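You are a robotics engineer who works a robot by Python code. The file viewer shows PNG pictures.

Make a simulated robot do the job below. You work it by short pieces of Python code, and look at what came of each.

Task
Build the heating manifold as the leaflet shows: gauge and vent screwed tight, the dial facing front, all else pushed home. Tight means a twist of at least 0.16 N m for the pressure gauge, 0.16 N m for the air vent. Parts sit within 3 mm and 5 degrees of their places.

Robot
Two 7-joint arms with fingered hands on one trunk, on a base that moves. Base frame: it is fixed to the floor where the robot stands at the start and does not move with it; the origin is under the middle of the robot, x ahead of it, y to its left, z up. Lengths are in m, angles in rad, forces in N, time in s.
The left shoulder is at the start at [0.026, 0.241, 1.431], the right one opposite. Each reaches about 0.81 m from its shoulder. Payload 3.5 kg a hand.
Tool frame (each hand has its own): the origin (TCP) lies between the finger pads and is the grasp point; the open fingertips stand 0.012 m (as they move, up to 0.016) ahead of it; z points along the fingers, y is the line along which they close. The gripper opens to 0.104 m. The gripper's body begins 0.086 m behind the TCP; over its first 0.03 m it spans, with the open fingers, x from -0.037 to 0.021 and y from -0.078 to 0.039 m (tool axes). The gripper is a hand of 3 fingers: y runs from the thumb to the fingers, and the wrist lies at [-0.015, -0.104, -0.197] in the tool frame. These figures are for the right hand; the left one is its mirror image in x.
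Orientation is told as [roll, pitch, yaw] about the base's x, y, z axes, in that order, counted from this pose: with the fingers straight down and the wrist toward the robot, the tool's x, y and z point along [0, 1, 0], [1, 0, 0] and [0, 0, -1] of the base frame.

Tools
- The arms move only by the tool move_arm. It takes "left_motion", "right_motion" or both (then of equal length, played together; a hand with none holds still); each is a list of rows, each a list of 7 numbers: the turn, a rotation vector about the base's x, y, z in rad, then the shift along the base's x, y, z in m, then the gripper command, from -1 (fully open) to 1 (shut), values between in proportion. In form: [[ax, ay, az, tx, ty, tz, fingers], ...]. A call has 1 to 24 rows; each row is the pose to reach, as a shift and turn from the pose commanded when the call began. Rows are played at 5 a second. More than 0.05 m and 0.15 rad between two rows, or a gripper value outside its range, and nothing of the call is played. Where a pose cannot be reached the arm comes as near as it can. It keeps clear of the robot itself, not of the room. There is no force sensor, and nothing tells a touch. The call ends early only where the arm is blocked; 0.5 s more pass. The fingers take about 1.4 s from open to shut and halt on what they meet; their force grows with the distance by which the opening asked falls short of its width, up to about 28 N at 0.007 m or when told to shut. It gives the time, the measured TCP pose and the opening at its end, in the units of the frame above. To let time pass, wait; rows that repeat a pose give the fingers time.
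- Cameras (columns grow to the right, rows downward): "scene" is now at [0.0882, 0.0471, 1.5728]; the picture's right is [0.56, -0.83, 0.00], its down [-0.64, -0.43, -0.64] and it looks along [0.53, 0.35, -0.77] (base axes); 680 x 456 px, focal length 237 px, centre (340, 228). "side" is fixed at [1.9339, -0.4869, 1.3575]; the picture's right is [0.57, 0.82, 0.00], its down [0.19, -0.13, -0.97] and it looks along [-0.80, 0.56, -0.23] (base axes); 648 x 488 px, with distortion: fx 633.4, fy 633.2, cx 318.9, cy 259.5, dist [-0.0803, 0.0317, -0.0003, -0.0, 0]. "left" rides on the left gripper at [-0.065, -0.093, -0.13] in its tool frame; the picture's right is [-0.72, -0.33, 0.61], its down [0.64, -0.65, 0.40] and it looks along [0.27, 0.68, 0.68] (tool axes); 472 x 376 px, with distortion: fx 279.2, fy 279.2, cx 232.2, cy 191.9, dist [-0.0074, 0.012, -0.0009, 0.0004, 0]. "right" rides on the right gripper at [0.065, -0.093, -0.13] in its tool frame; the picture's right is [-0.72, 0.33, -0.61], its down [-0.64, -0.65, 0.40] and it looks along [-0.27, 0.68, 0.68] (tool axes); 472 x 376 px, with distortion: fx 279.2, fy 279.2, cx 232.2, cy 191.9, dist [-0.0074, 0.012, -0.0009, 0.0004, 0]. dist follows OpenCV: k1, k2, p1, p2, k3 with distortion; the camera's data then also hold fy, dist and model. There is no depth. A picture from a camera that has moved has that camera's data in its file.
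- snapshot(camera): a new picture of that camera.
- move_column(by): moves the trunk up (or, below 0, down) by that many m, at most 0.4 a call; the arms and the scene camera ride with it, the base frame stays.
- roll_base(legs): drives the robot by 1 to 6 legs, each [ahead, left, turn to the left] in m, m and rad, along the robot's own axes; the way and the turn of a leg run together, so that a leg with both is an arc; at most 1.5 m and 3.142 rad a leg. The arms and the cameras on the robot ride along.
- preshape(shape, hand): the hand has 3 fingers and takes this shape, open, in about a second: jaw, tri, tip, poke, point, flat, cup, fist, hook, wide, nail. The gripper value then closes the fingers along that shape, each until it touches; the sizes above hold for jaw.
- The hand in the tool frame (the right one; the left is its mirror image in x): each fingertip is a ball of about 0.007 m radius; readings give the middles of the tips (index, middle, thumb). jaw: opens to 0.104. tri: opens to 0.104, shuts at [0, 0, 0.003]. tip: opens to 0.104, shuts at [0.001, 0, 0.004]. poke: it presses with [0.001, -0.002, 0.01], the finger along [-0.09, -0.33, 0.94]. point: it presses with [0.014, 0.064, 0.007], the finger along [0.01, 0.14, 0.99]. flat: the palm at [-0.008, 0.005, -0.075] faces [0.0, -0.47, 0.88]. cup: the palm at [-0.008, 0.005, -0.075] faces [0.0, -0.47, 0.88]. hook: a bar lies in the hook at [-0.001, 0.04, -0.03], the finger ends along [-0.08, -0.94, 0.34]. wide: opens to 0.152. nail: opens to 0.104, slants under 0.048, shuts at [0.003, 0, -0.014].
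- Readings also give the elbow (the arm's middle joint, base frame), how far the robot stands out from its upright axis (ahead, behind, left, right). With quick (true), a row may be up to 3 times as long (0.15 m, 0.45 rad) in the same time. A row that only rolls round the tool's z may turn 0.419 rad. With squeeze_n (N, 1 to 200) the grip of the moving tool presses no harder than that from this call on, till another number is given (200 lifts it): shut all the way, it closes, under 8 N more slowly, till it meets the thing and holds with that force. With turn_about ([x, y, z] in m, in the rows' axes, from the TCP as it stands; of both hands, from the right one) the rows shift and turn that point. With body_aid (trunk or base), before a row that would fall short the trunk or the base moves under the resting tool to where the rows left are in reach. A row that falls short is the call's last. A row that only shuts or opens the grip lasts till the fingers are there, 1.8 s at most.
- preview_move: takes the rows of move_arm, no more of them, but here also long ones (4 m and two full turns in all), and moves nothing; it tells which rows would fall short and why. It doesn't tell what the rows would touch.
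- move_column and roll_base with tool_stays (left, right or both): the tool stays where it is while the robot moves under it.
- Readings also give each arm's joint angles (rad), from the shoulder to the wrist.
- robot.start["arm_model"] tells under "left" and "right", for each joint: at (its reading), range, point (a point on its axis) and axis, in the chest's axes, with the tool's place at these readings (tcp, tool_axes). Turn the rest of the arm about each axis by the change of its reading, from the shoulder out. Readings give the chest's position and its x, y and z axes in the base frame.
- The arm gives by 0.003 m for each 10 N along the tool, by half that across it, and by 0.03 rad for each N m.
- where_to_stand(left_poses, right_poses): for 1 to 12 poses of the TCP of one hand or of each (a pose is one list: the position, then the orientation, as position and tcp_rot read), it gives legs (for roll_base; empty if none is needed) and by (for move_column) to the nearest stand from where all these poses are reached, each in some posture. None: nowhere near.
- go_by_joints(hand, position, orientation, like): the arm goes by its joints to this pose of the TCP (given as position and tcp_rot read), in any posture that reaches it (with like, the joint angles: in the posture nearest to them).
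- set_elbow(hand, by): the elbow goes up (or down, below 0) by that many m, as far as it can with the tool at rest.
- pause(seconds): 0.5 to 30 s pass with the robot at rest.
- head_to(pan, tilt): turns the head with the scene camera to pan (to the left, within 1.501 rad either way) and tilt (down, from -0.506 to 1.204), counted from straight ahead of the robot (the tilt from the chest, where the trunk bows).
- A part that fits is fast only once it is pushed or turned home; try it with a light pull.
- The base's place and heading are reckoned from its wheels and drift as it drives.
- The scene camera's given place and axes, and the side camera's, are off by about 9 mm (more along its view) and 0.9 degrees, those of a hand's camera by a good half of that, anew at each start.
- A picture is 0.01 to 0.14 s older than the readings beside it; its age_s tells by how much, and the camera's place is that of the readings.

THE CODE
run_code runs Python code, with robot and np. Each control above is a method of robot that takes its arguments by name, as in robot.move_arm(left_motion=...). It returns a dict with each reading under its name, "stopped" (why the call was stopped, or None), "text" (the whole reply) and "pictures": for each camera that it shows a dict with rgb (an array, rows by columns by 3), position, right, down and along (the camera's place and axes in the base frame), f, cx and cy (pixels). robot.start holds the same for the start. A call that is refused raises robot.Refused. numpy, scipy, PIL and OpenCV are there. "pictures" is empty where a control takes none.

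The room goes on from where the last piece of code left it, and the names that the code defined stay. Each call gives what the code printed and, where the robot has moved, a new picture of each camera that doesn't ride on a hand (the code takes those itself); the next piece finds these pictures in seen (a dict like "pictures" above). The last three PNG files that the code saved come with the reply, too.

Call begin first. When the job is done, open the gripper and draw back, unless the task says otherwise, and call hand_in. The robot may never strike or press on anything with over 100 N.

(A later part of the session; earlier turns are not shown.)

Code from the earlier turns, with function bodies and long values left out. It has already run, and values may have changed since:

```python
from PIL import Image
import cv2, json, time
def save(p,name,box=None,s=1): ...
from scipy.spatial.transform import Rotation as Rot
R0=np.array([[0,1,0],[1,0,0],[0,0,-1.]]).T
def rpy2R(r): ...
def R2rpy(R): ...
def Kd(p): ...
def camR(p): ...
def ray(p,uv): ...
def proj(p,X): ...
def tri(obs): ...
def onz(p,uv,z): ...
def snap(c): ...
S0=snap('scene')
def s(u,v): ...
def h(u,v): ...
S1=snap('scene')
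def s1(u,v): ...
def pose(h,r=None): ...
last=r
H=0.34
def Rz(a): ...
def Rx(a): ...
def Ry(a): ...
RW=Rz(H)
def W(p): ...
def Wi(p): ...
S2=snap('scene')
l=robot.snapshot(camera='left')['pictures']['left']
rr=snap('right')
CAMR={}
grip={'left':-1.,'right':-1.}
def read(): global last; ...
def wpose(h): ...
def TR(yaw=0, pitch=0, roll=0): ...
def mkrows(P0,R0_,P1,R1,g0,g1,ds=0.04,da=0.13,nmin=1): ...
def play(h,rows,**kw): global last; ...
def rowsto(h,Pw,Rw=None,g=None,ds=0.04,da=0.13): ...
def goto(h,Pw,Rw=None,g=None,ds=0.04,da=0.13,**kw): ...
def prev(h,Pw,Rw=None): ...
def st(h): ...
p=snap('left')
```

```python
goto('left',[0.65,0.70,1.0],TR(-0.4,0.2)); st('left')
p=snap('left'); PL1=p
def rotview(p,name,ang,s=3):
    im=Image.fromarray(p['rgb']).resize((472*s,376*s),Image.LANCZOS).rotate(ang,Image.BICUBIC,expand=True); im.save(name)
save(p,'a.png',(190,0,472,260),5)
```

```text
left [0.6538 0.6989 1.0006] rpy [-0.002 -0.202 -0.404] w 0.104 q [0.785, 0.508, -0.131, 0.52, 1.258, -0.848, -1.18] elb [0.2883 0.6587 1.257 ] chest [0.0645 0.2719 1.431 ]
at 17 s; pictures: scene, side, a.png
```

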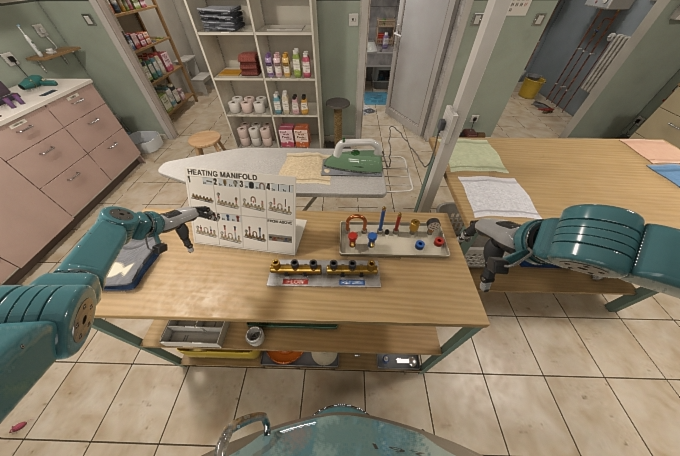

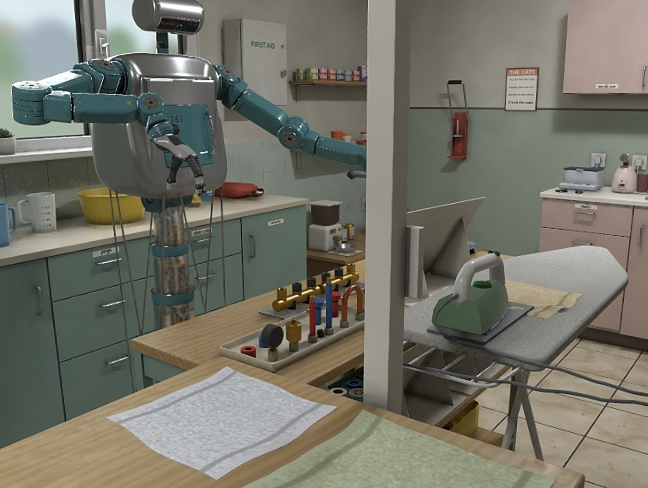

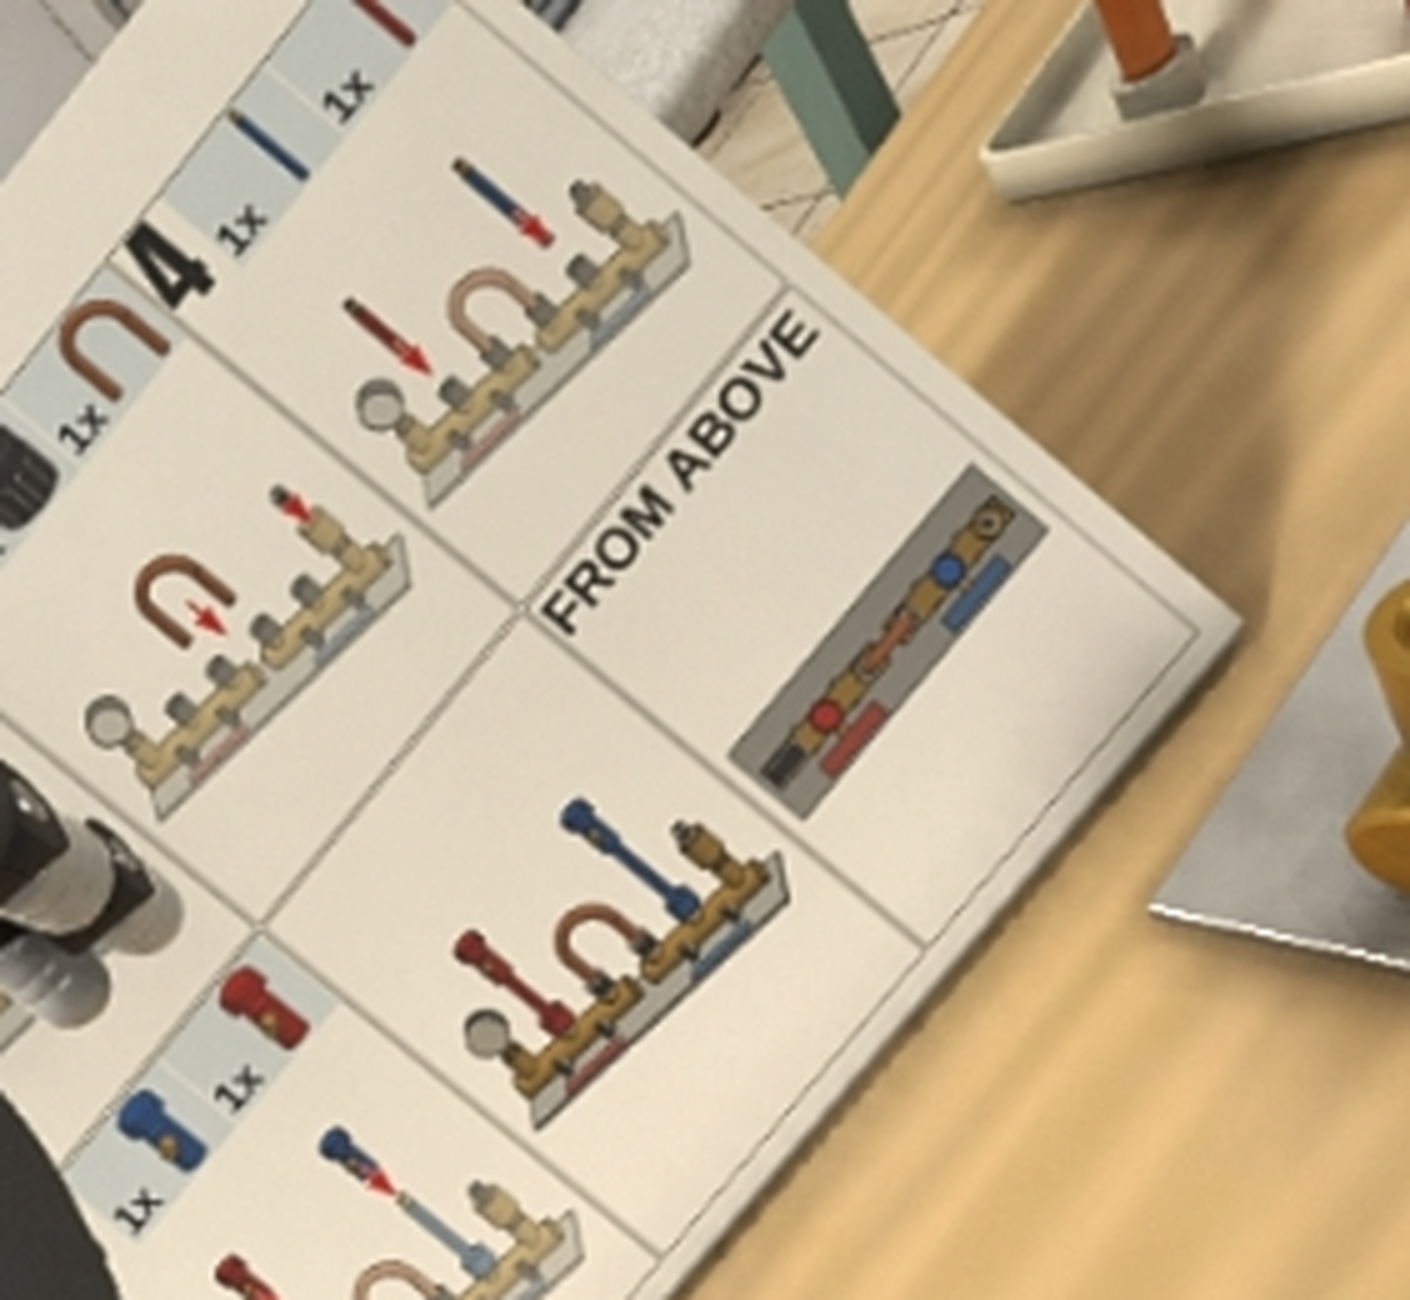

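```python
def avg(c,n=3):
    ps=[snap(c) for _ in range(n)]
    p=dict(ps[-1]); p['rgb']=np.mean([q['rgb'].astype(float) for q in ps],0).round().astype(np.uint8); return p
def upright(p,target,name,fov=0.3,size=(1400,1000),up=(0,0,1)):
    # virtual pinhole view toward a work-frame target
    o=np.array(p['position']); z=W(target)-o; dist=np.linalg.norm(z); z/=dist
    x=np.cross(z,W(up)); x/=np.linalg.norm(x); y=np.cross(z,x)
    f=size[0]*dist/fov
    u,v=np.meshgrid(np.arange(size[0])-size[0]/2,np.arange(size[1])-size[1]/2)
    D=(u[...,None]*x+v[...,None]*y)/f+z
    Dc=D@camR(p); K,d=Kd(p)
    a=Dc[...,0]/Dc[...,2];b=Dc[...,1]/Dc[...,2];r2=a*a+b*b
    k=1+d[0]*r2+d[1]*r2**2+d[4]*r2**3
    aa=a*k+2*d[2]*a*b+d[3]*(r2+2*a*a);bb=b*k+d[2]*(r2+2*b*b)+2*d[3]*a*b
    im=cv2.remap(p['rgb'],(K[0,0]*aa+K[0,2]).astype(np.float32),(K[1,1]*bb+K[1,2]).astype(np.float32),cv2.INTER_CUBIC)
    if name: Image.fromarray(im).save(name)
    return dict(rgb=im,position=o,right=x,down=y,along=z,f=f,cx=size[0]/2,cy=size[1]/2)
goto('left',[0.685,0.76,0.915],TR(-0.15,0.2)); st('left')
p=avg('left'); 
upright(p,[0.79,0.66,0.86],'a.png',0.34,(1500,900))
```

```text
STOP None ['left hand out of reach, approached as far as the arm can: row 1 (row 1: the arm is stretched; short by 0.019 m and 0.052 rad)']
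left [0.6571 0.7066 0.9878] rpy [-0.001 -0.203 -0.36 ] w 0.104 q [0.942, 0.469, -0.096, 0.19, 1.311, -0.778, -1.395] elb [0.3158 0.6452 1.2904] chest [0.0639 0.271  1.431 ]
at 18 s; pictures: scene, side, a.png
```

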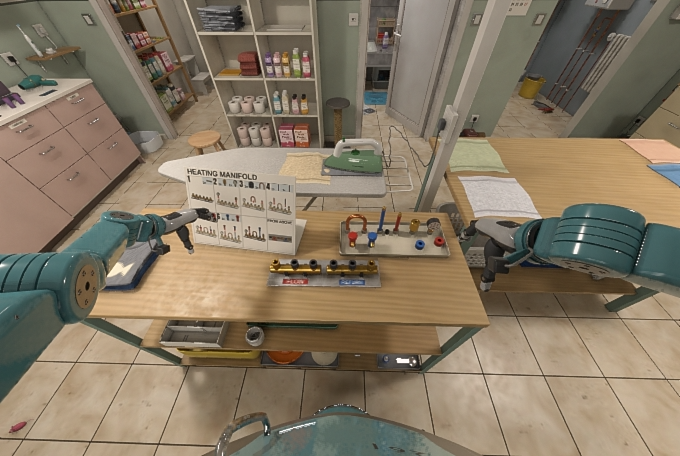

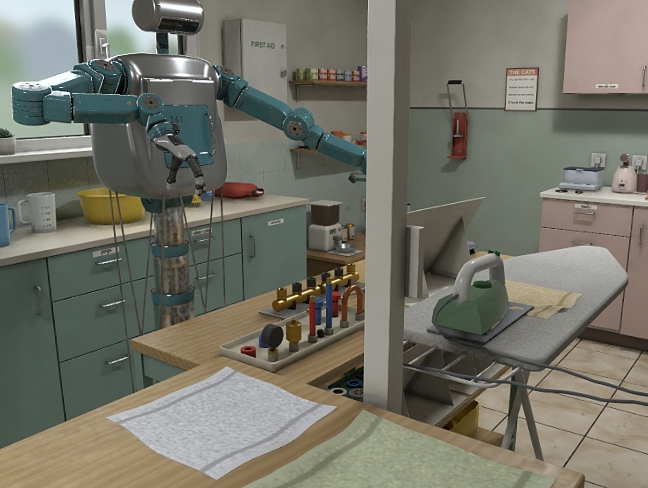

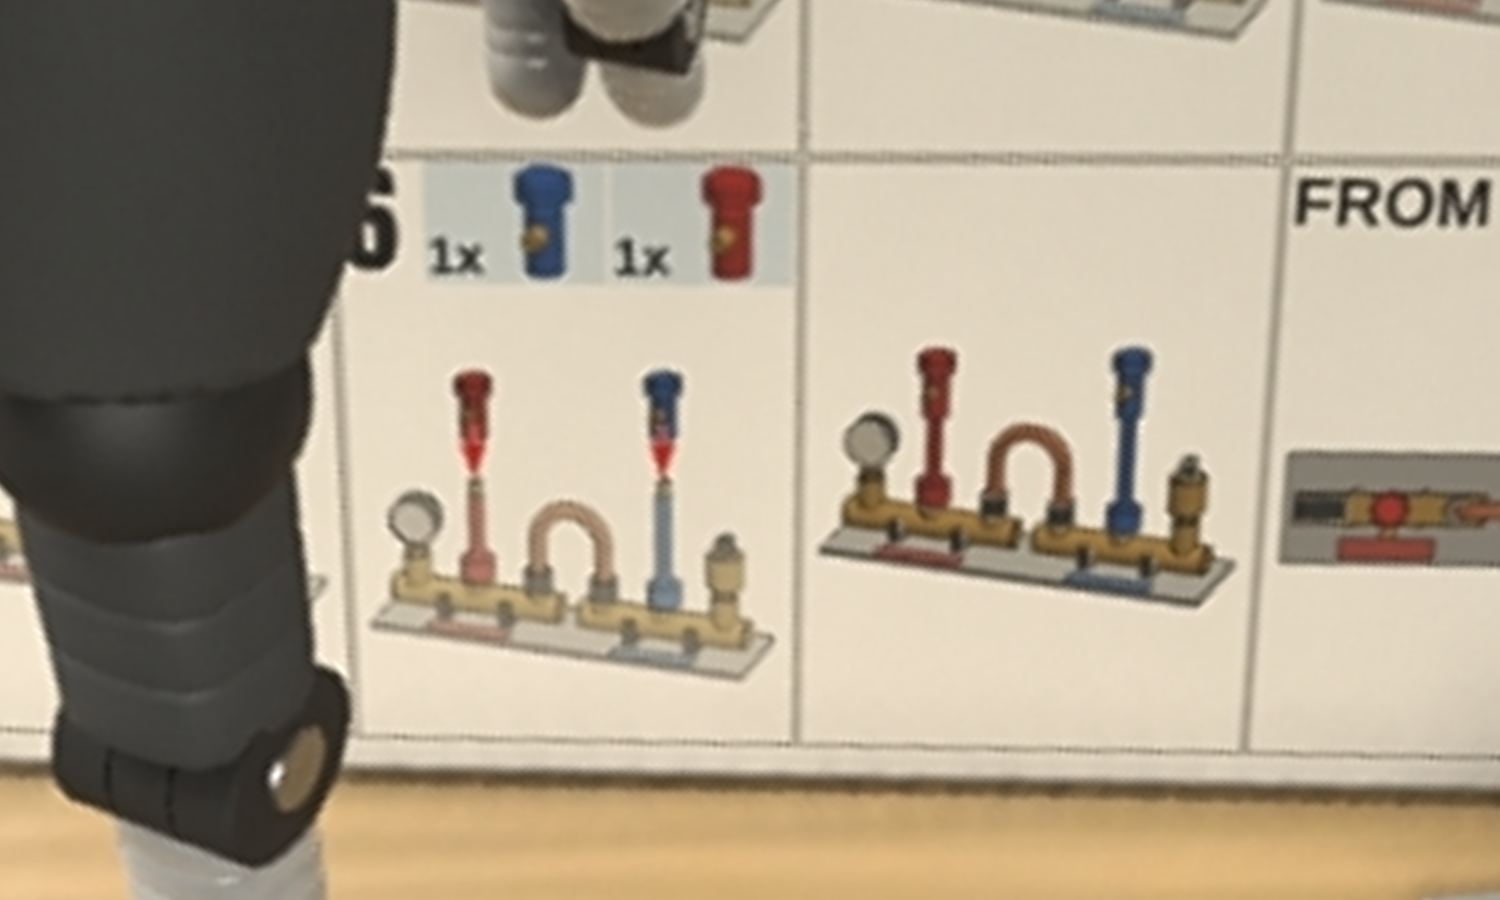

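```python
goto('left',[0.50,0.62,1.17],TR(0,0)); st('left')
def P6(Pw,Rw): return [float(x) for x in list(W(Pw))+list(R2rpy(RW@Rw))]
ps=[P6([0.81,-0.11,0.86],TR(-0.3)),P6([0.83,0.13,0.9],TR(0)),P6([0.83,0.26,0.88],TR(0)),P6([0.617,0.5,0.92],TR(0.7)),P6([0.617,0.164,0.92],TR(0)),P6([0.617,0.23,1.1],TR(0)),P6([0.76,-0.11,0.82],TR(0))]
print(robot.where_to_stand(right_poses=ps)['text'])
```

```text
left [0.5001 0.6214 1.1703] rpy [0.004 0.001 0.002] w 0.104 q [0.284, 0.824, -0.082, 2.093, 0.705, -1.518, 0.426] elb [0.1658 0.7334 1.239 ] chest [0.0649 0.272  1.4326]
legs: [[0.15, 0.0, 0.0]]
by: -0.3
at 20 s; pictures: scene, side
```

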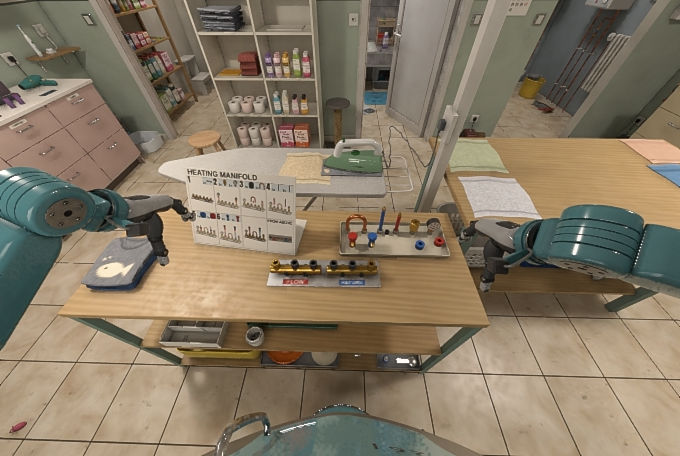

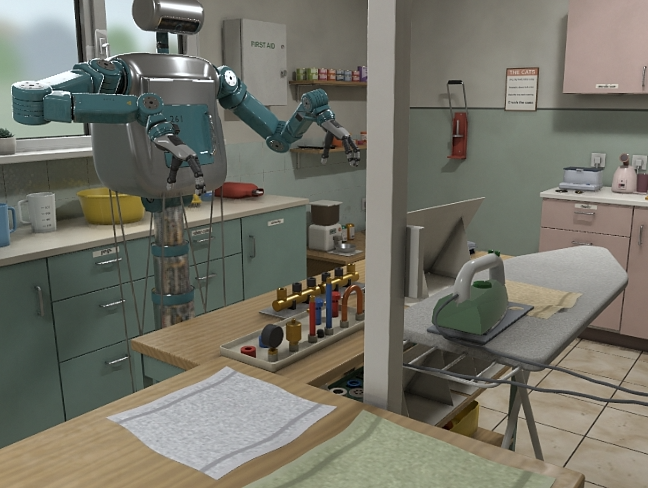

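```python
last=robot.move_column(by=-0.15,tool_stays='both'); print(last['text'])
st('left');st('right')
```

```text
t: 23.1
left_position: [0.2631, 0.7514, 1.1707]
left_tcp_rot: [0.003, 0.001, 0.342]
left_grip_width: 0.104
left_shape: jaw
left_fingertips: [[-0.0061, 0.0583, 0.0028], [0.0118, 0.059, 0.0036], [0.0001, -0.0586, 0.0021]]
left_joint angles: [0.796, 0.895, -0.079, 2.149, 0.988, -1.93, 0.518]
left_elbow: [-0.0129, 0.7884, 1.1546]
right_position: [0.4284, 0.1494, 1.1495]
right_tcp_rot: [0.0, -0.001, 0.343]
right_grip_width: 0.1034
right_shape: jaw
right_fingertips: [[0.0058, 0.0577, 0.0032], [-0.0113, 0.0585, 0.004], [0.0, -0.0585, 0.0026]]
right_joint angles: [1.356, 1.269, -0.963, 2.426, 1.183, -1.56, 1.077]
right_elbow: [0.2872, -0.1602, 1.2631]
trunk travel left (down, up): [-0.375, 0.379]
robot x, y, heading: [-0.0366, 0.2716, 0.341]
stands out: [0.518, 0.24, 0.552, 0.59]
chest position: [-0.0114, 0.2837, 1.2816]
chest axes: [[0.9395, 0.3342, -0.0748], [-0.3351, 0.9422, 0.0], [0.0705, 0.0251, 0.9972]]
head pan, tilt: [-0.002, 0.848]
left [0.4986 0.6206 1.1707] rpy [0.003 0.001 0.002] w 0.104 q [0.796, 0.895, -0.079, 2.149, 0.988, -1.93, 0.518] elb [0.2508 0.7476 1.1546] chest [0.0839 0.2713 1.2816]
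right [ 0.4537 -0.002   1.1495] rpy [ 0.    -0.001  0.003] w 0.1034 q [1.356, 1.269, -0.963, 2.426, 1.183, -1.56, 1.077] elb [ 0.2173 -0.2468  1.2631] chest [0.0839 0.2713 1.2816]
at 23 s; pictures: scene, side
```

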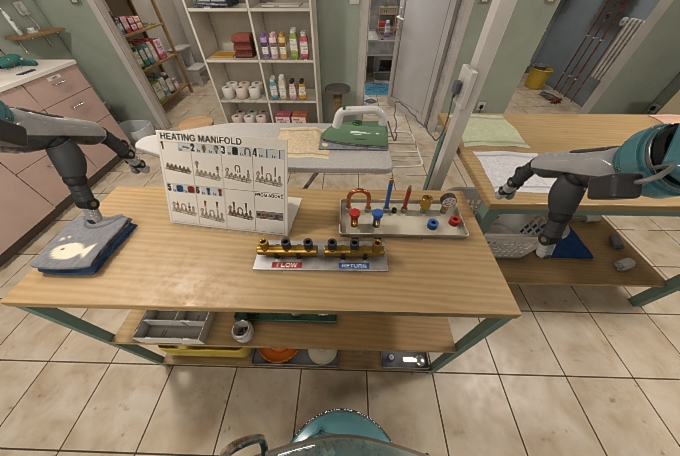

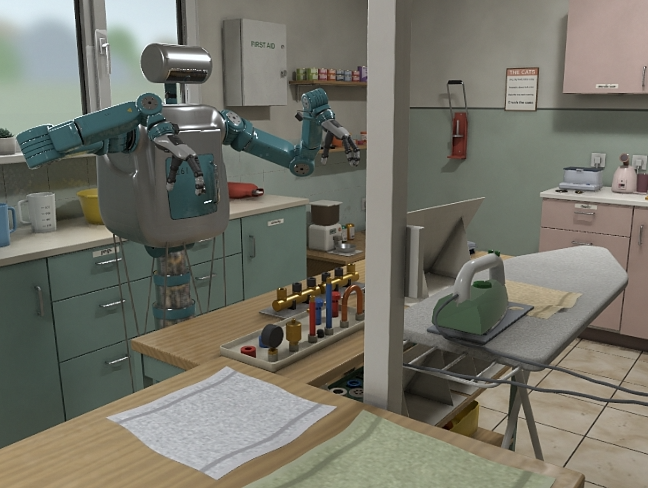

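```python
last=robot.roll_base(legs=[[0.13,0.02,0]]); print(last['stopped'],last['robot x, y, heading'])
last=robot.move_column(by=-0.05); print(last['stopped'])
last=robot.head_to(pan=-0.1,tilt=0.8)
read(); st('left');st('right'); print(Wi(list(last['robot x, y, heading'][:2])+[0]))
```

```text
None [0.0765, 0.3377, 0.336]
None
left [0.6273 0.6388 1.1199] rpy [ 0.     0.001 -0.003] w 0.104 q [0.824, 1.051, -0.147, 2.19, 1.103, -1.815, 0.616] elb [0.3691 0.7899 1.1315] chest [0.2244 0.2911 1.2303]
right [0.5811 0.0163 1.0974] rpy [-0.001  0.     0.001] w 0.1034 q [1.096, 1.204, -0.614, 2.468, 1.164, -1.689, 1.044] elb [ 0.3629 -0.2257  1.1806] chest [0.2244 0.2911 1.2303]
[0.1851 0.2929 0.    ]
at 28 s; pictures: scene, side
```

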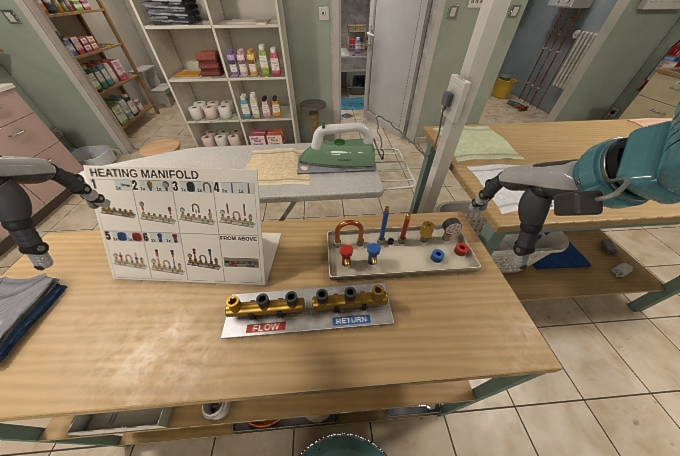

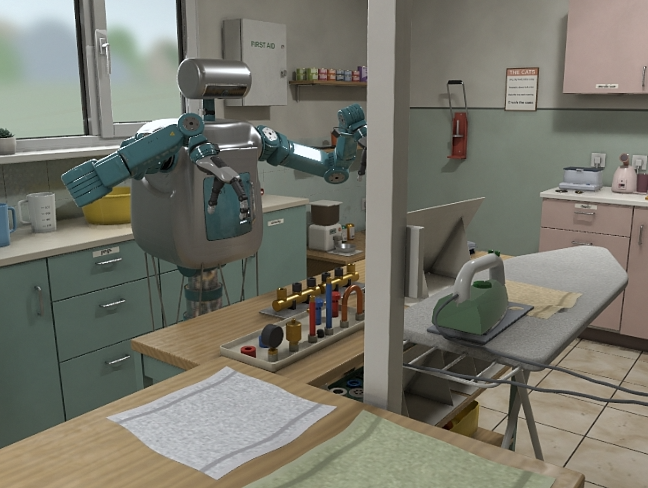

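```python
DB=[]
def shot(h,n=1,tag=''):
    p=avg(h,n) if n>1 else snap(h)
    p['hand']=h; p['tag']=tag
    if h in grip:
        p['P'],p['R']=pose(h); p['q']=list(last[h+'_joint angles']); p['tips']=np.array(last[h+'_fingertips'])
    DB.append(p); p['id']=len(DB)-1
    return p
def sheet(ps,name,cols=2,s=1.5):
    ims=[np.array(Image.fromarray(p['rgb'] if isinstance(p,dict) else p).resize((int((p['rgb'] if isinstance(p,dict) else p).shape[1]*s),int((p['rgb'] if isinstance(p,dict) else p).shape[0]*s)),Image.LANCZOS)) for p in ps]
    hh=max(i.shape[0] for i in ims);ww=max(i.shape[1] for i in ims)
    rows=(len(ims)+cols-1)//cols
    A=np.zeros((rows*hh,cols*ww,3),np.uint8)
    for k,i in enumerate(ims): A[k//cols*hh:k//cols*hh+i.shape[0],k%cols*ww:k%cols*ww+i.shape[1]]=i
    Image.fromarray(A).save(name)
goto('left',[0.55,0.80,1.10],TR(0,0))
ps=[]
for Pw,yaw,pit in [([0.62,0.10,1.0],0,0),([0.62,0.15,0.95],0,0),([0.60,0.17,0.95],0.7,0),([0.62,0.30,0.96],1.2,0)]:
    if not goto('right',Pw,TR(yaw,pit)): break
    read(); p=shot('right',2); ps.append(p); st('right'); print(p['R'].T@(p['position']-p['P']))
sheet(ps,'a.png')
```

```text
right [0.6194 0.0999 1.0009] rpy [ 0.     0.    -0.001] w 0.1038 q [0.991, 0.853, -0.92, 2.361, 0.691, -1.717, 1.15] elb [ 0.4216 -0.1631  1.1043] chest [0.2243 0.2911 1.2307]
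[ 0.0649 -0.0938 -0.1314]
right [0.6201 0.1539 0.9514] rpy [0.001 0.    0.   ] w 0.1038 q [0.935, 0.672, -1.066, 2.276, 0.476, -1.728, 1.213] elb [ 0.4378 -0.1203  1.0701] chest [0.2243 0.2911 1.2307]
[ 0.0645 -0.0938 -0.1299]
right [0.6012 0.1682 0.9481] rpy [0.    0.004 0.696] w 0.1038 q [0.956, 0.852, -1.065, 2.253, 0.836, -1.237, 0.557] elb [ 0.4159 -0.1613  1.0955] chest [0.2243 0.2911 1.2307]
[ 0.0641 -0.0946 -0.1298]
right [0.6212 0.2955 0.9591] rpy [ 0.001 -0.002  1.205] w 0.1038 q [1.15, 0.457, -1.183, 1.878, 1.108, -1.178, 0.068] elb [ 0.4924 -0.0595  1.0968] chest [0.224  0.2894 1.2315]
[ 0.0654 -0.0926 -0.1291]
at 36 s; pictures: scene, side, a.png
```

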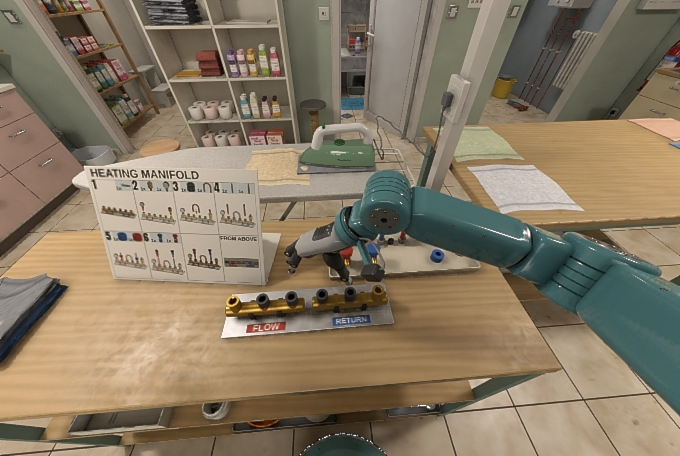

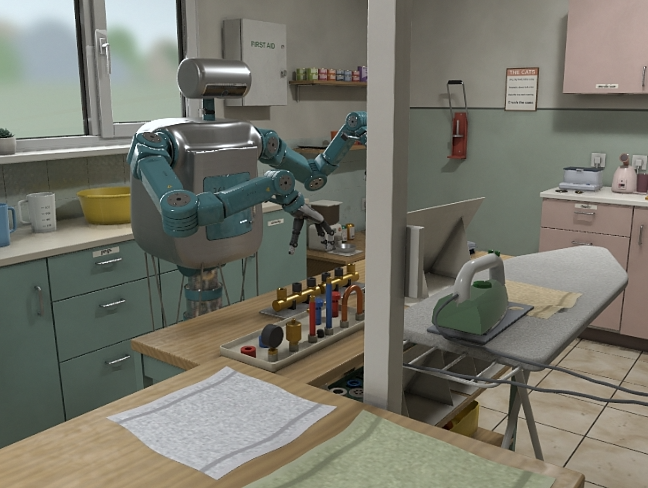

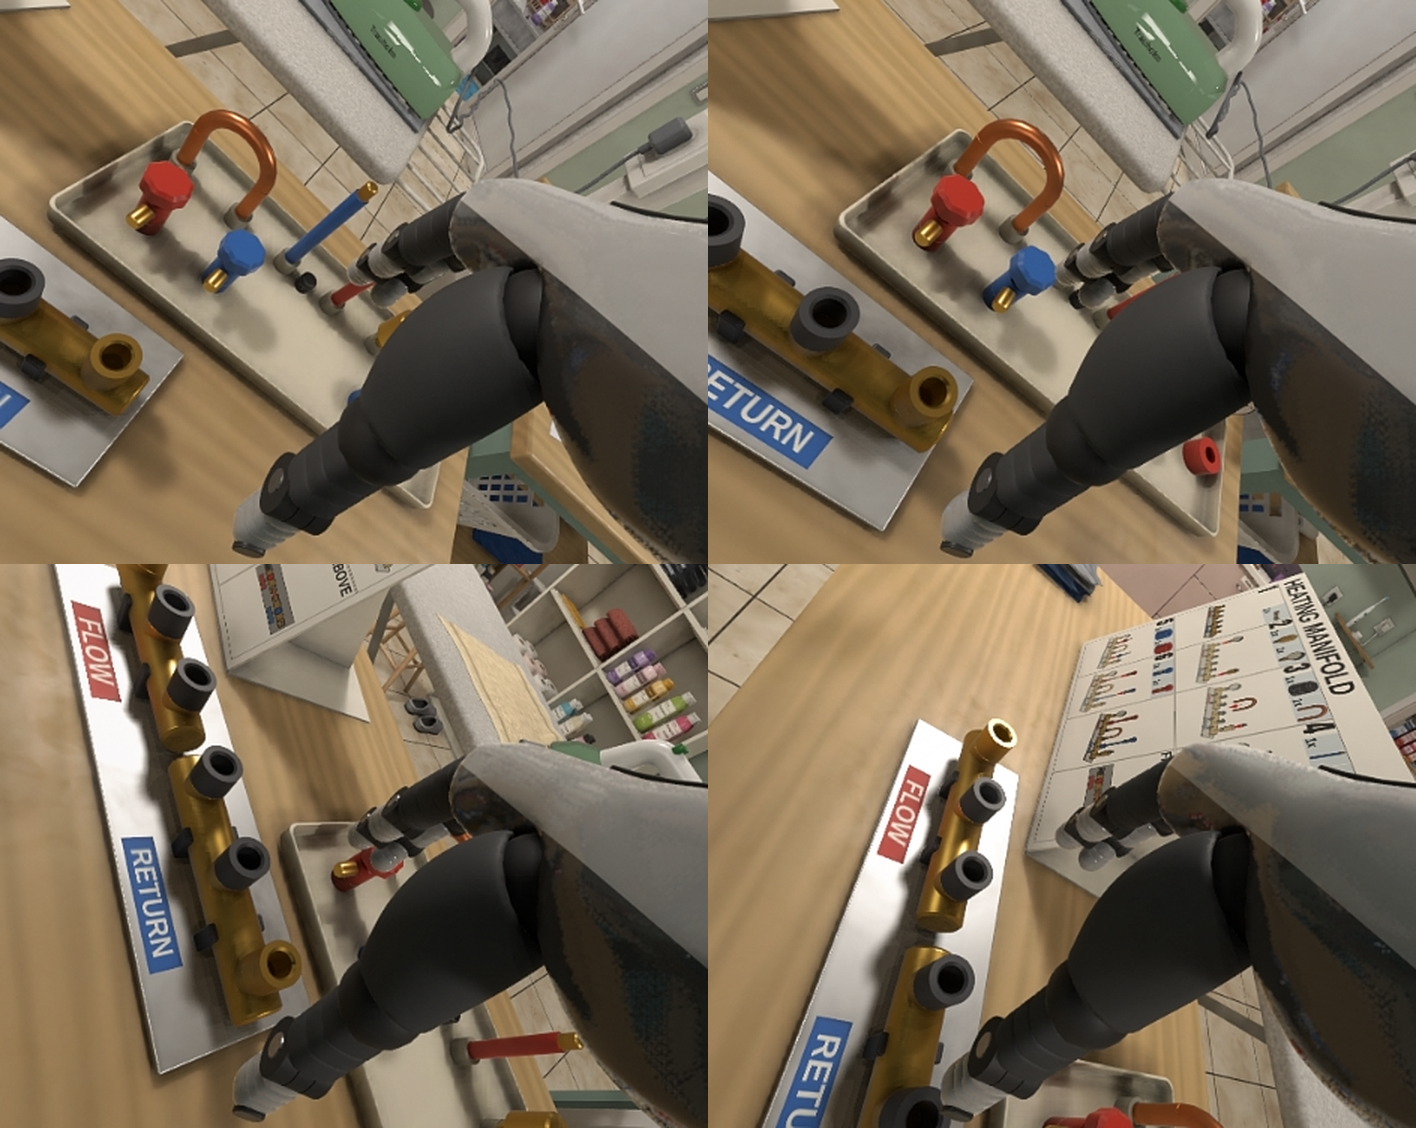

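```python
ps=[]
for Pw,yaw,pit in [([0.62,0.44,0.96],0.8,0),([0.61,0.36,0.97],0.3,-0.2),([0.62,0.20,1.0],-0.4,0),([0.70,0.05,1.0],0.0,0),([0.72,-0.08,0.98],0.0,0),([0.73,-0.12,0.96],-0.4,0.1),([0.76,-0.06,0.98],0.7,0),([0.76,0.10,1.01],0.9,0)]:
    t=prev('right',Pw,TR(yaw,pit))
    if not t.startswith('every'): print(Pw,t); continue
    if not goto('right',Pw,TR(yaw,pit)): break
    read(); p=shot('right',2); ps.append(p); st('right'); print(p['id'],p['R'].T@(p['position']-p['P']))
sheet(ps[:4],'a.png');sheet(ps[4:],'b.png')
```

```text
right [0.6194 0.4414 0.9579] rpy [-0.004  0.002  0.797] w 0.1038 q [1.192, -0.031, -1.306, 1.609, 0.66, -1.342, 0.698] elb [0.5109 0.0857 1.0953] chest [0.2241 0.2908 1.2324]
4 [ 0.0645 -0.0929 -0.1297]
right [0.6095 0.3593 0.9728] rpy [0.004 0.199 0.303] w 0.1038 q [1.213, 0.054, -1.237, 1.747, 0.712, -1.744, 1.119] elb [0.5197 0.0605 1.1007] chest [0.224  0.2909 1.2328]
5 [ 0.064  -0.0932 -0.1277]
right [0.6164 0.2037 1.0026] rpy [ 0.    -0.003 -0.397] w 0.1038 q [1.63, 0.426, -1.634, 2.15, 0.925, -1.855, 2.054] elb [ 0.5322 -0.0502  1.2147] chest [0.2241 0.2916 1.2319]
6 [ 0.0661 -0.092  -0.1314]
right [0.7028 0.0475 1.0016] rpy [-0.005  0.002 -0.009] w 0.1038 q [1.702, 0.997, -1.705, 2.028, 0.932, -1.173, 1.194] elb [ 0.433  -0.1857  1.2316] chest [0.2237 0.2913 1.2306]
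7 [ 0.0656 -0.0929 -0.128 ]
right [ 0.7196 -0.0782  0.9778] rpy [0.002 0.002 0.001] w 0.1038 q [1.662, 1.225, -1.726, 1.819, 1.079, -0.897, 0.785] elb [ 0.3717 -0.2238  1.223 ] chest [0.2237 0.2912 1.2304]
8 [ 0.0655 -0.0924 -0.1298]
right [ 0.7308 -0.1202  0.9565] rpy [ 0.002 -0.101 -0.397] w 0.1038 q [1.607, 1.208, -1.763, 1.827, 0.73, -1.028, 1.332] elb [ 0.3753 -0.2219  1.2146] chest [0.2237 0.2901 1.2299]
9 [ 0.0646 -0.0929 -0.1311]
right [ 0.7601 -0.0594  0.9836] rpy [ 0.    -0.004  0.703] w 0.1038 q [1.616, 1.051, -1.646, 1.365, 1.873, -0.852, -0.52] elb [ 0.4181 -0.1949  1.2183] chest [0.2241 0.29   1.2325]
10 [ 0.0652 -0.0936 -0.1293]
right [0.7598 0.1006 1.0077] rpy [-0.005  0.003  0.899] w 0.1038 q [1.705, 0.799, -1.691, 1.499, 1.752, -0.841, -0.269] elb [ 0.4714 -0.1471  1.2326] chest [0.2243 0.2899 1.2324]
11 [ 0.0644 -0.0937 -0.1291]
at 52 s; pictures: scene, side, a.png, b.png
```

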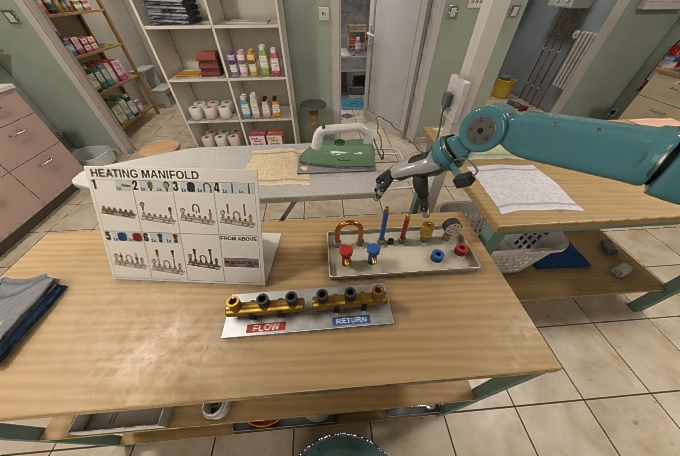

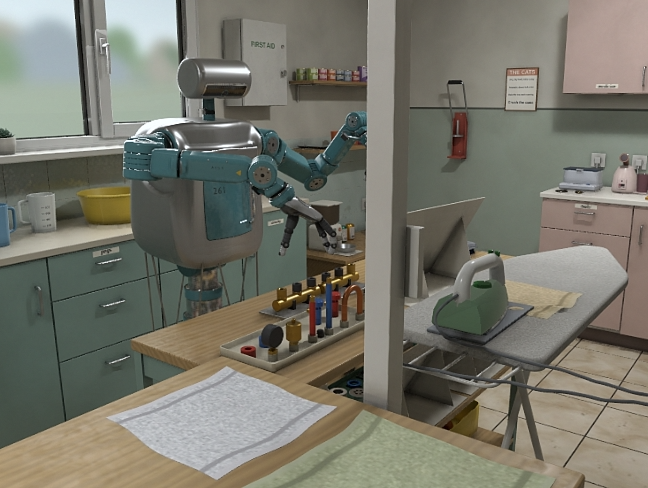

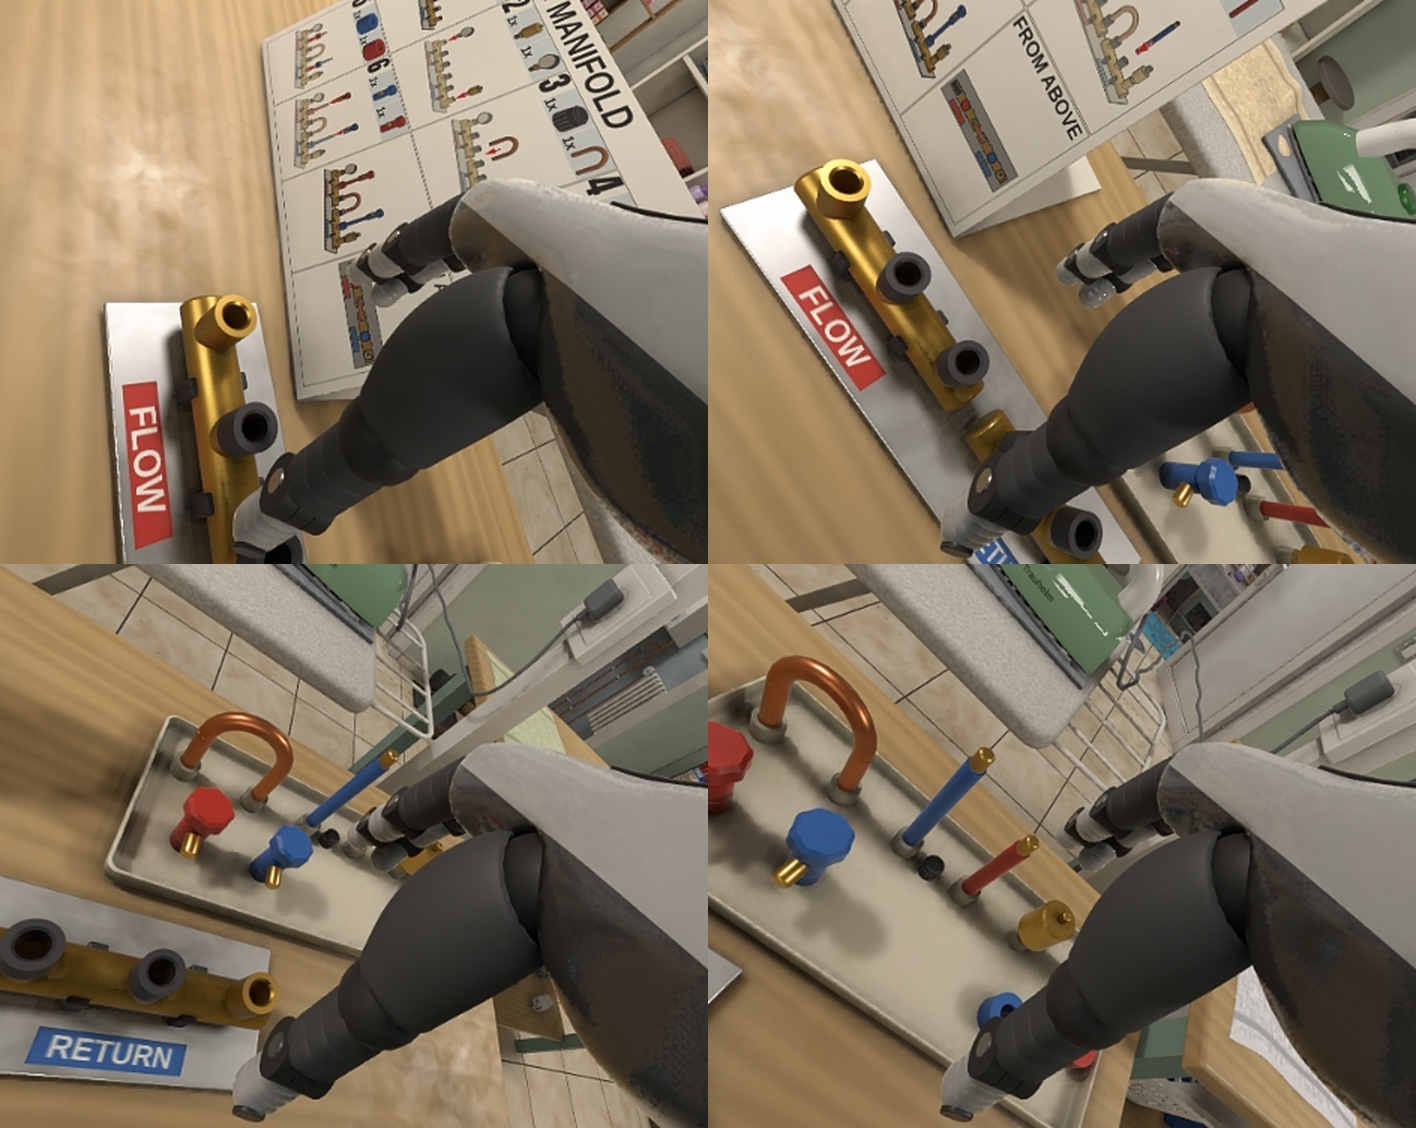

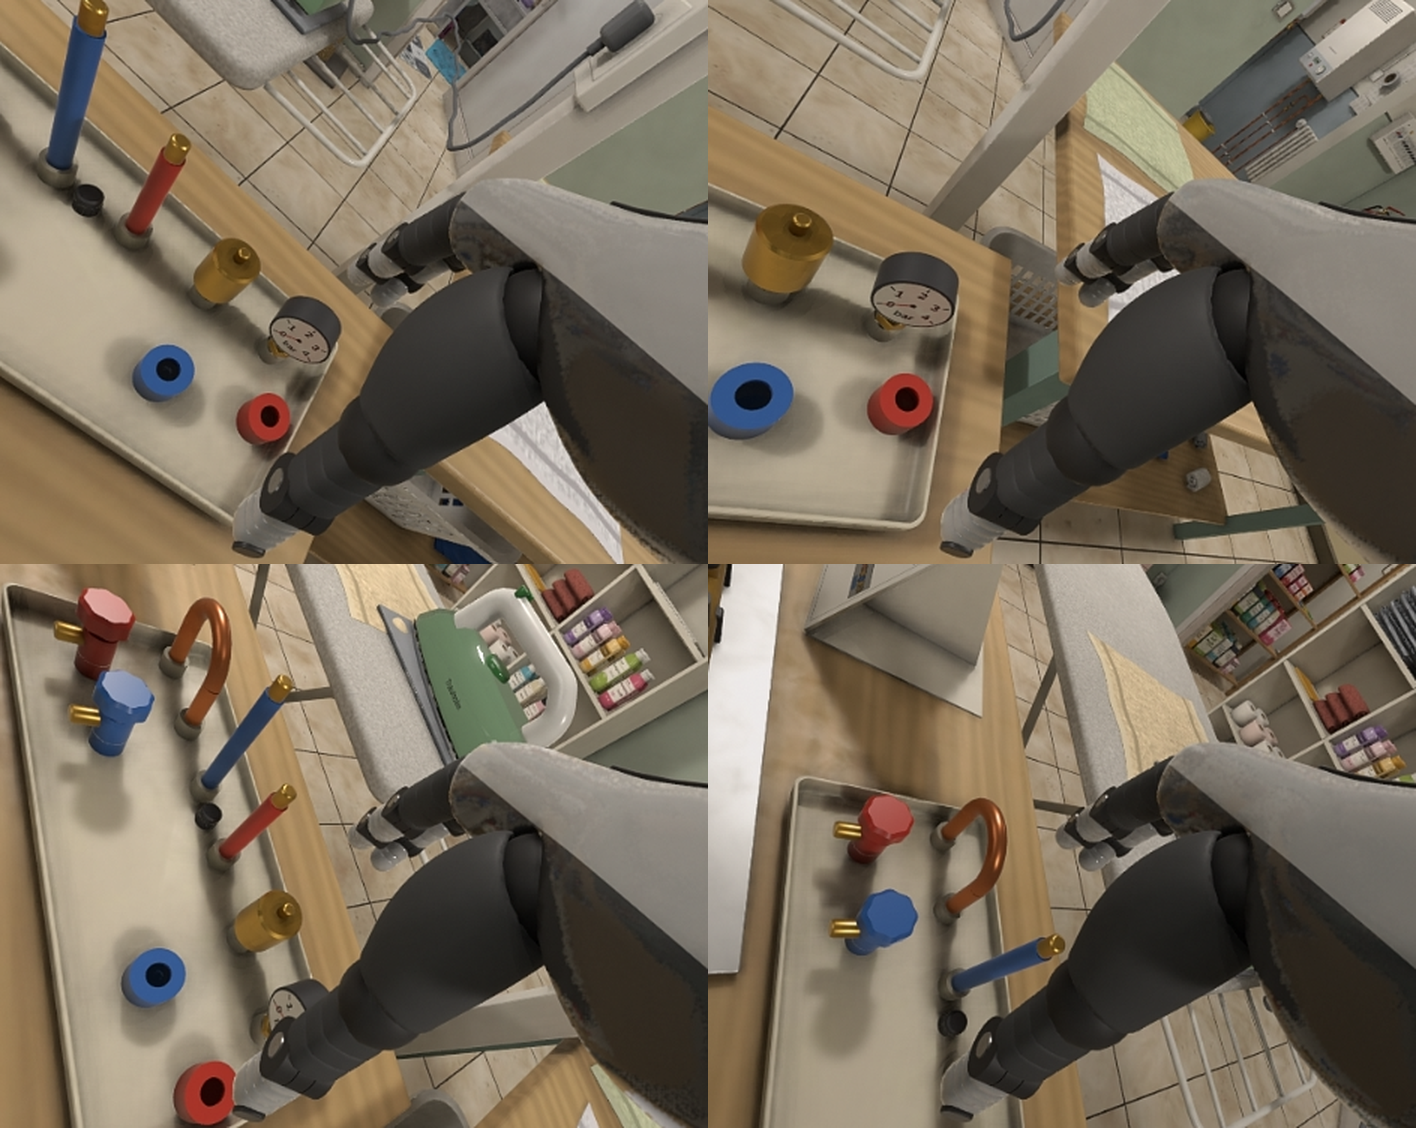

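```python
from scipy.optimize import least_squares
clicks={0:dict(P5=(15,284),P6=(117,354),FR=(78,487),BR=(183,357),rv=(167,180),bv=(242,246),bp=(372,186)),
1:dict(P5=(121,313),P6=(225,389),FR=(174,529),rv=(249,196),bv=(325,268)),
2:dict(P2=(174,38),P3=(196,116),P4=(220,202),P5=(248,293),P6=(281,400),FR=(161,509)),
3:dict(P1=(294,170),P2=(281,233),P3=(262,309),P4=(243,412),FL=(211,156)),
4:dict(P1=(235,315),P2=(254,425),FL=(105,303),BL=(258,303)),
5:dict(P1=(138,180),P2=(199,273),P3=(259,361),P5=(372,531),FL=(12,209),BL=(167,159),bv=(512,483)),
6:dict(P4=(32,378),P5=(161,407),P6=(259,426),rv=(208,243),bv=(291,278),bp=(391,190)),
7:dict(bv=(112,268),bp=(278,188),rp=(322,276),vn=(359,352),BR=(35,406)),
8:dict(rp=(179,140),vn=(244,254),bc=(168,368),rc=(268,415)),
9:dict(vn=(94,217),bc=(45,394),rc=(198,398)),
10:dict(rv=(105,44),bv=(126,127),bp=(284,118),rp=(288,226),vn=(287,345),bc=(158,409),rc=(212,527)),
11:dict(rv=(179,254),bv=(183,349),bp=(348,379),BR=(29,408))}
OBS={(v,n):((u+.5)/1.5-.5,(w+.5)/1.5-.5) for v,d in clicks.items() for n,(u,w) in d.items()}
HE={'right':np.zeros(6),'left':np.zeros(6)}
def corr(p,he=None,dv=None):
    # apply mount correction (camera frame) and optional per-view correction
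    if he is None: he=HE.get(p.get('hand'),np.zeros(6))
    R=camR(p); o=np.array(p['position'])+R@he[:3]; R=R@Rot.from_rotvec(he[3:]).as_matrix()
    if dv is not None:
        o=o+dv[:3]; R=Rot.from_rotvec(dv[3:]).as_matrix()@R
    q=dict(p); q.update(position=o,right=R[:,0],down=R[:,1],along=R[:,2],hand=None); return q
def BA(OBS,sig=0.7,sp=0.0007,sr=0.002,verbose=True,hands=('right',)):
    names=sorted({n for v,n in OBS if sum(1 for a,b in OBS if b==n)>1}); views=sorted({v for v,n in OBS})
    X0=[tri([(corr(DB[v]),OBS[v,n]) for v in views if (v,n) in OBS])[0] for n in names]
    nh=6*len(hands)
    x0=np.r_[np.concatenate([HE[h] for h in hands]),np.ravel(X0),np.zeros(6*len(views))]
    byv={v:[(i,OBS[v,n]) for i,n in enumerate(names) if (v,n) in OBS] for v in views}
    def f(x,full=False):
        he={h:x[6*i:6*i+6] for i,h in enumerate(hands)};X=x[nh:nh+3*len(names)].reshape(-1,3);dv=x[nh+3*len(names):].reshape(-1,6);res=[]
        for k,v in enumerate(views):
            if not byv[v]: continue
            c=corr(DB[v],he.get(DB[v]['hand']),dv[k]); idx=[i for i,_ in byv[v]]
            res.append((np.atleast_2d(proj(c,X[idx]))-np.array([u for _,u in byv[v]])).ravel()/sig)
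        rp=np.concatenate(res)
        if full: return rp*sig
        return np.r_[rp,(dv/np.r_[[sp]*3,[sr]*3]).ravel(),(x[:nh].reshape(-1,6)/np.r_[[0.005]*3,[0.01]*3]).ravel()]
    s_=least_squares(f,x0,loss='soft_l1',f_scale=2,x_scale=0.001)
    x=s_.x; cov=np.linalg.inv(s_.jac.T@s_.jac); sd=np.sqrt(np.diag(cov))
    X=x[nh:nh+3*len(names)].reshape(-1,3); dv=x[nh+3*len(names):].reshape(-1,6)
    if verbose:
        print('he',x[:nh],'\nsd',sd[:nh],'rms px',np.sqrt(np.mean(f(x,True)**2)),'dv rms',np.sqrt((dv**2).mean(0)))
    return {h:x[6*i:6*i+6] for i,h in enumerate(hands)},{n:Wi(X[i]) for i,n in enumerate(names)},{v:dv[k] for k,v in enumerate(views)}
he,PT,DV=BA(OBS); HE.update(he)
for n in PT: print(n,PT[n])
```

```text
he [ 0.006  -0.0015 -0.003  -0.0009  0.0051 -0.0082] 
sd [0.0026 0.0022 0.0027 0.0046 0.0044 0.003 ] rms px 0.5155711488517173 dv rms [0.0002 0.0003 0.0004 0.0006 0.0008 0.0012]
BL [0.6743 0.5211 0.8309]
BR [0.6771 0.1305 0.8097]
FL [0.5764 0.531  0.8103]
FR [0.5697 0.1312 0.8072]
P1 [0.6295 0.4965 0.875 ]
P2 [0.6288 0.432  0.8727]
P3 [0.6283 0.3665 0.8695]
P4 [0.6278 0.2986 0.8687]
P5 [0.6257 0.2317 0.8706]
P6 [0.6251 0.1661 0.8725]
bc [ 0.7427 -0.0394  0.8333]
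bp [0.8209 0.1095 0.9517]
bv [0.752  0.1521 0.8692]
rc [ 0.7607 -0.1192  0.8267]
rp [0.8195 0.0453 0.9212]
rv [0.7533 0.2271 0.8682]
vn [ 0.8163 -0.0264  0.8855]
at 52 s; pictures: none, as the robot has not moved
```

```python
for k in [k for k in OBS if k[1]=='BL']: del OBS[k]
def cam(v): 
    p=DB[v] if isinstance(v,(int,np.integer)) else v
    return corr(p,None,DV.get(p.get('id')))
def sample(c,Xw):
    sh=Xw.shape[:-1]; X=Xw.reshape(-1,3)@RW.T
    Xc=(X-c['position'])@camR(c); K,d=Kd(c)
    a=Xc[:,0]/Xc[:,2];b=Xc[:,1]/Xc[:,2];r2=a*a+b*b
    k=1+d[0]*r2+d[1]*r2**2+d[4]*r2**3
    aa=a*k+2*d[2]*a*b+d[3]*(r2+2*a*a);bb=b*k+d[2]*(r2+2*b*b)+2*d[3]*a*b
    return cv2.remap(c['rgb'].astype(np.float32),(K[0,0]*aa+K[0,2]).astype(np.float32).reshape(sh),(K[1,1]*bb+K[1,2]).astype(np.float32).reshape(sh),cv2.INTER_CUBIC)
def ortho(c,C,half=0.02,px=200,gam=0.7,grid=True):
    a=(np.arange(px)-px/2+.5)*2*half/px
    U,V=np.meshgrid(a,a)
    X=np.stack([C[0]-V,C[1]-U,np.full_like(U,C[2])],-1)
    im=(255*(np.clip(sample(c,X),0,255)/255)**gam).astype(np.uint8).copy()
    if grid:
        for k in np.arange(-20,21)*0.005:
            x=int(round(px/2-.5+k/(2*half)*px))
            cv2.line(im,(x,px//2-2),(x,px//2+2),(0,255,0),1);cv2.line(im,(px//2-2,x),(px//2+2,x),(0,255,0),1)
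    return im
ims=[]
for n in ['P1','P2','P3','P4','P5','P6','bc','rc','bv']:
    for v in range(12):
        if (v,n) in OBS:
            im=ortho(cam(v),PT[n]); cv2.putText(im,f'{n} {v}',(2,14),0,0.5,(255,255,0),1); ims.append(im)
sheet(ims,'a.png',7,1)
```

```text
at 52 s; pictures: a.png
```

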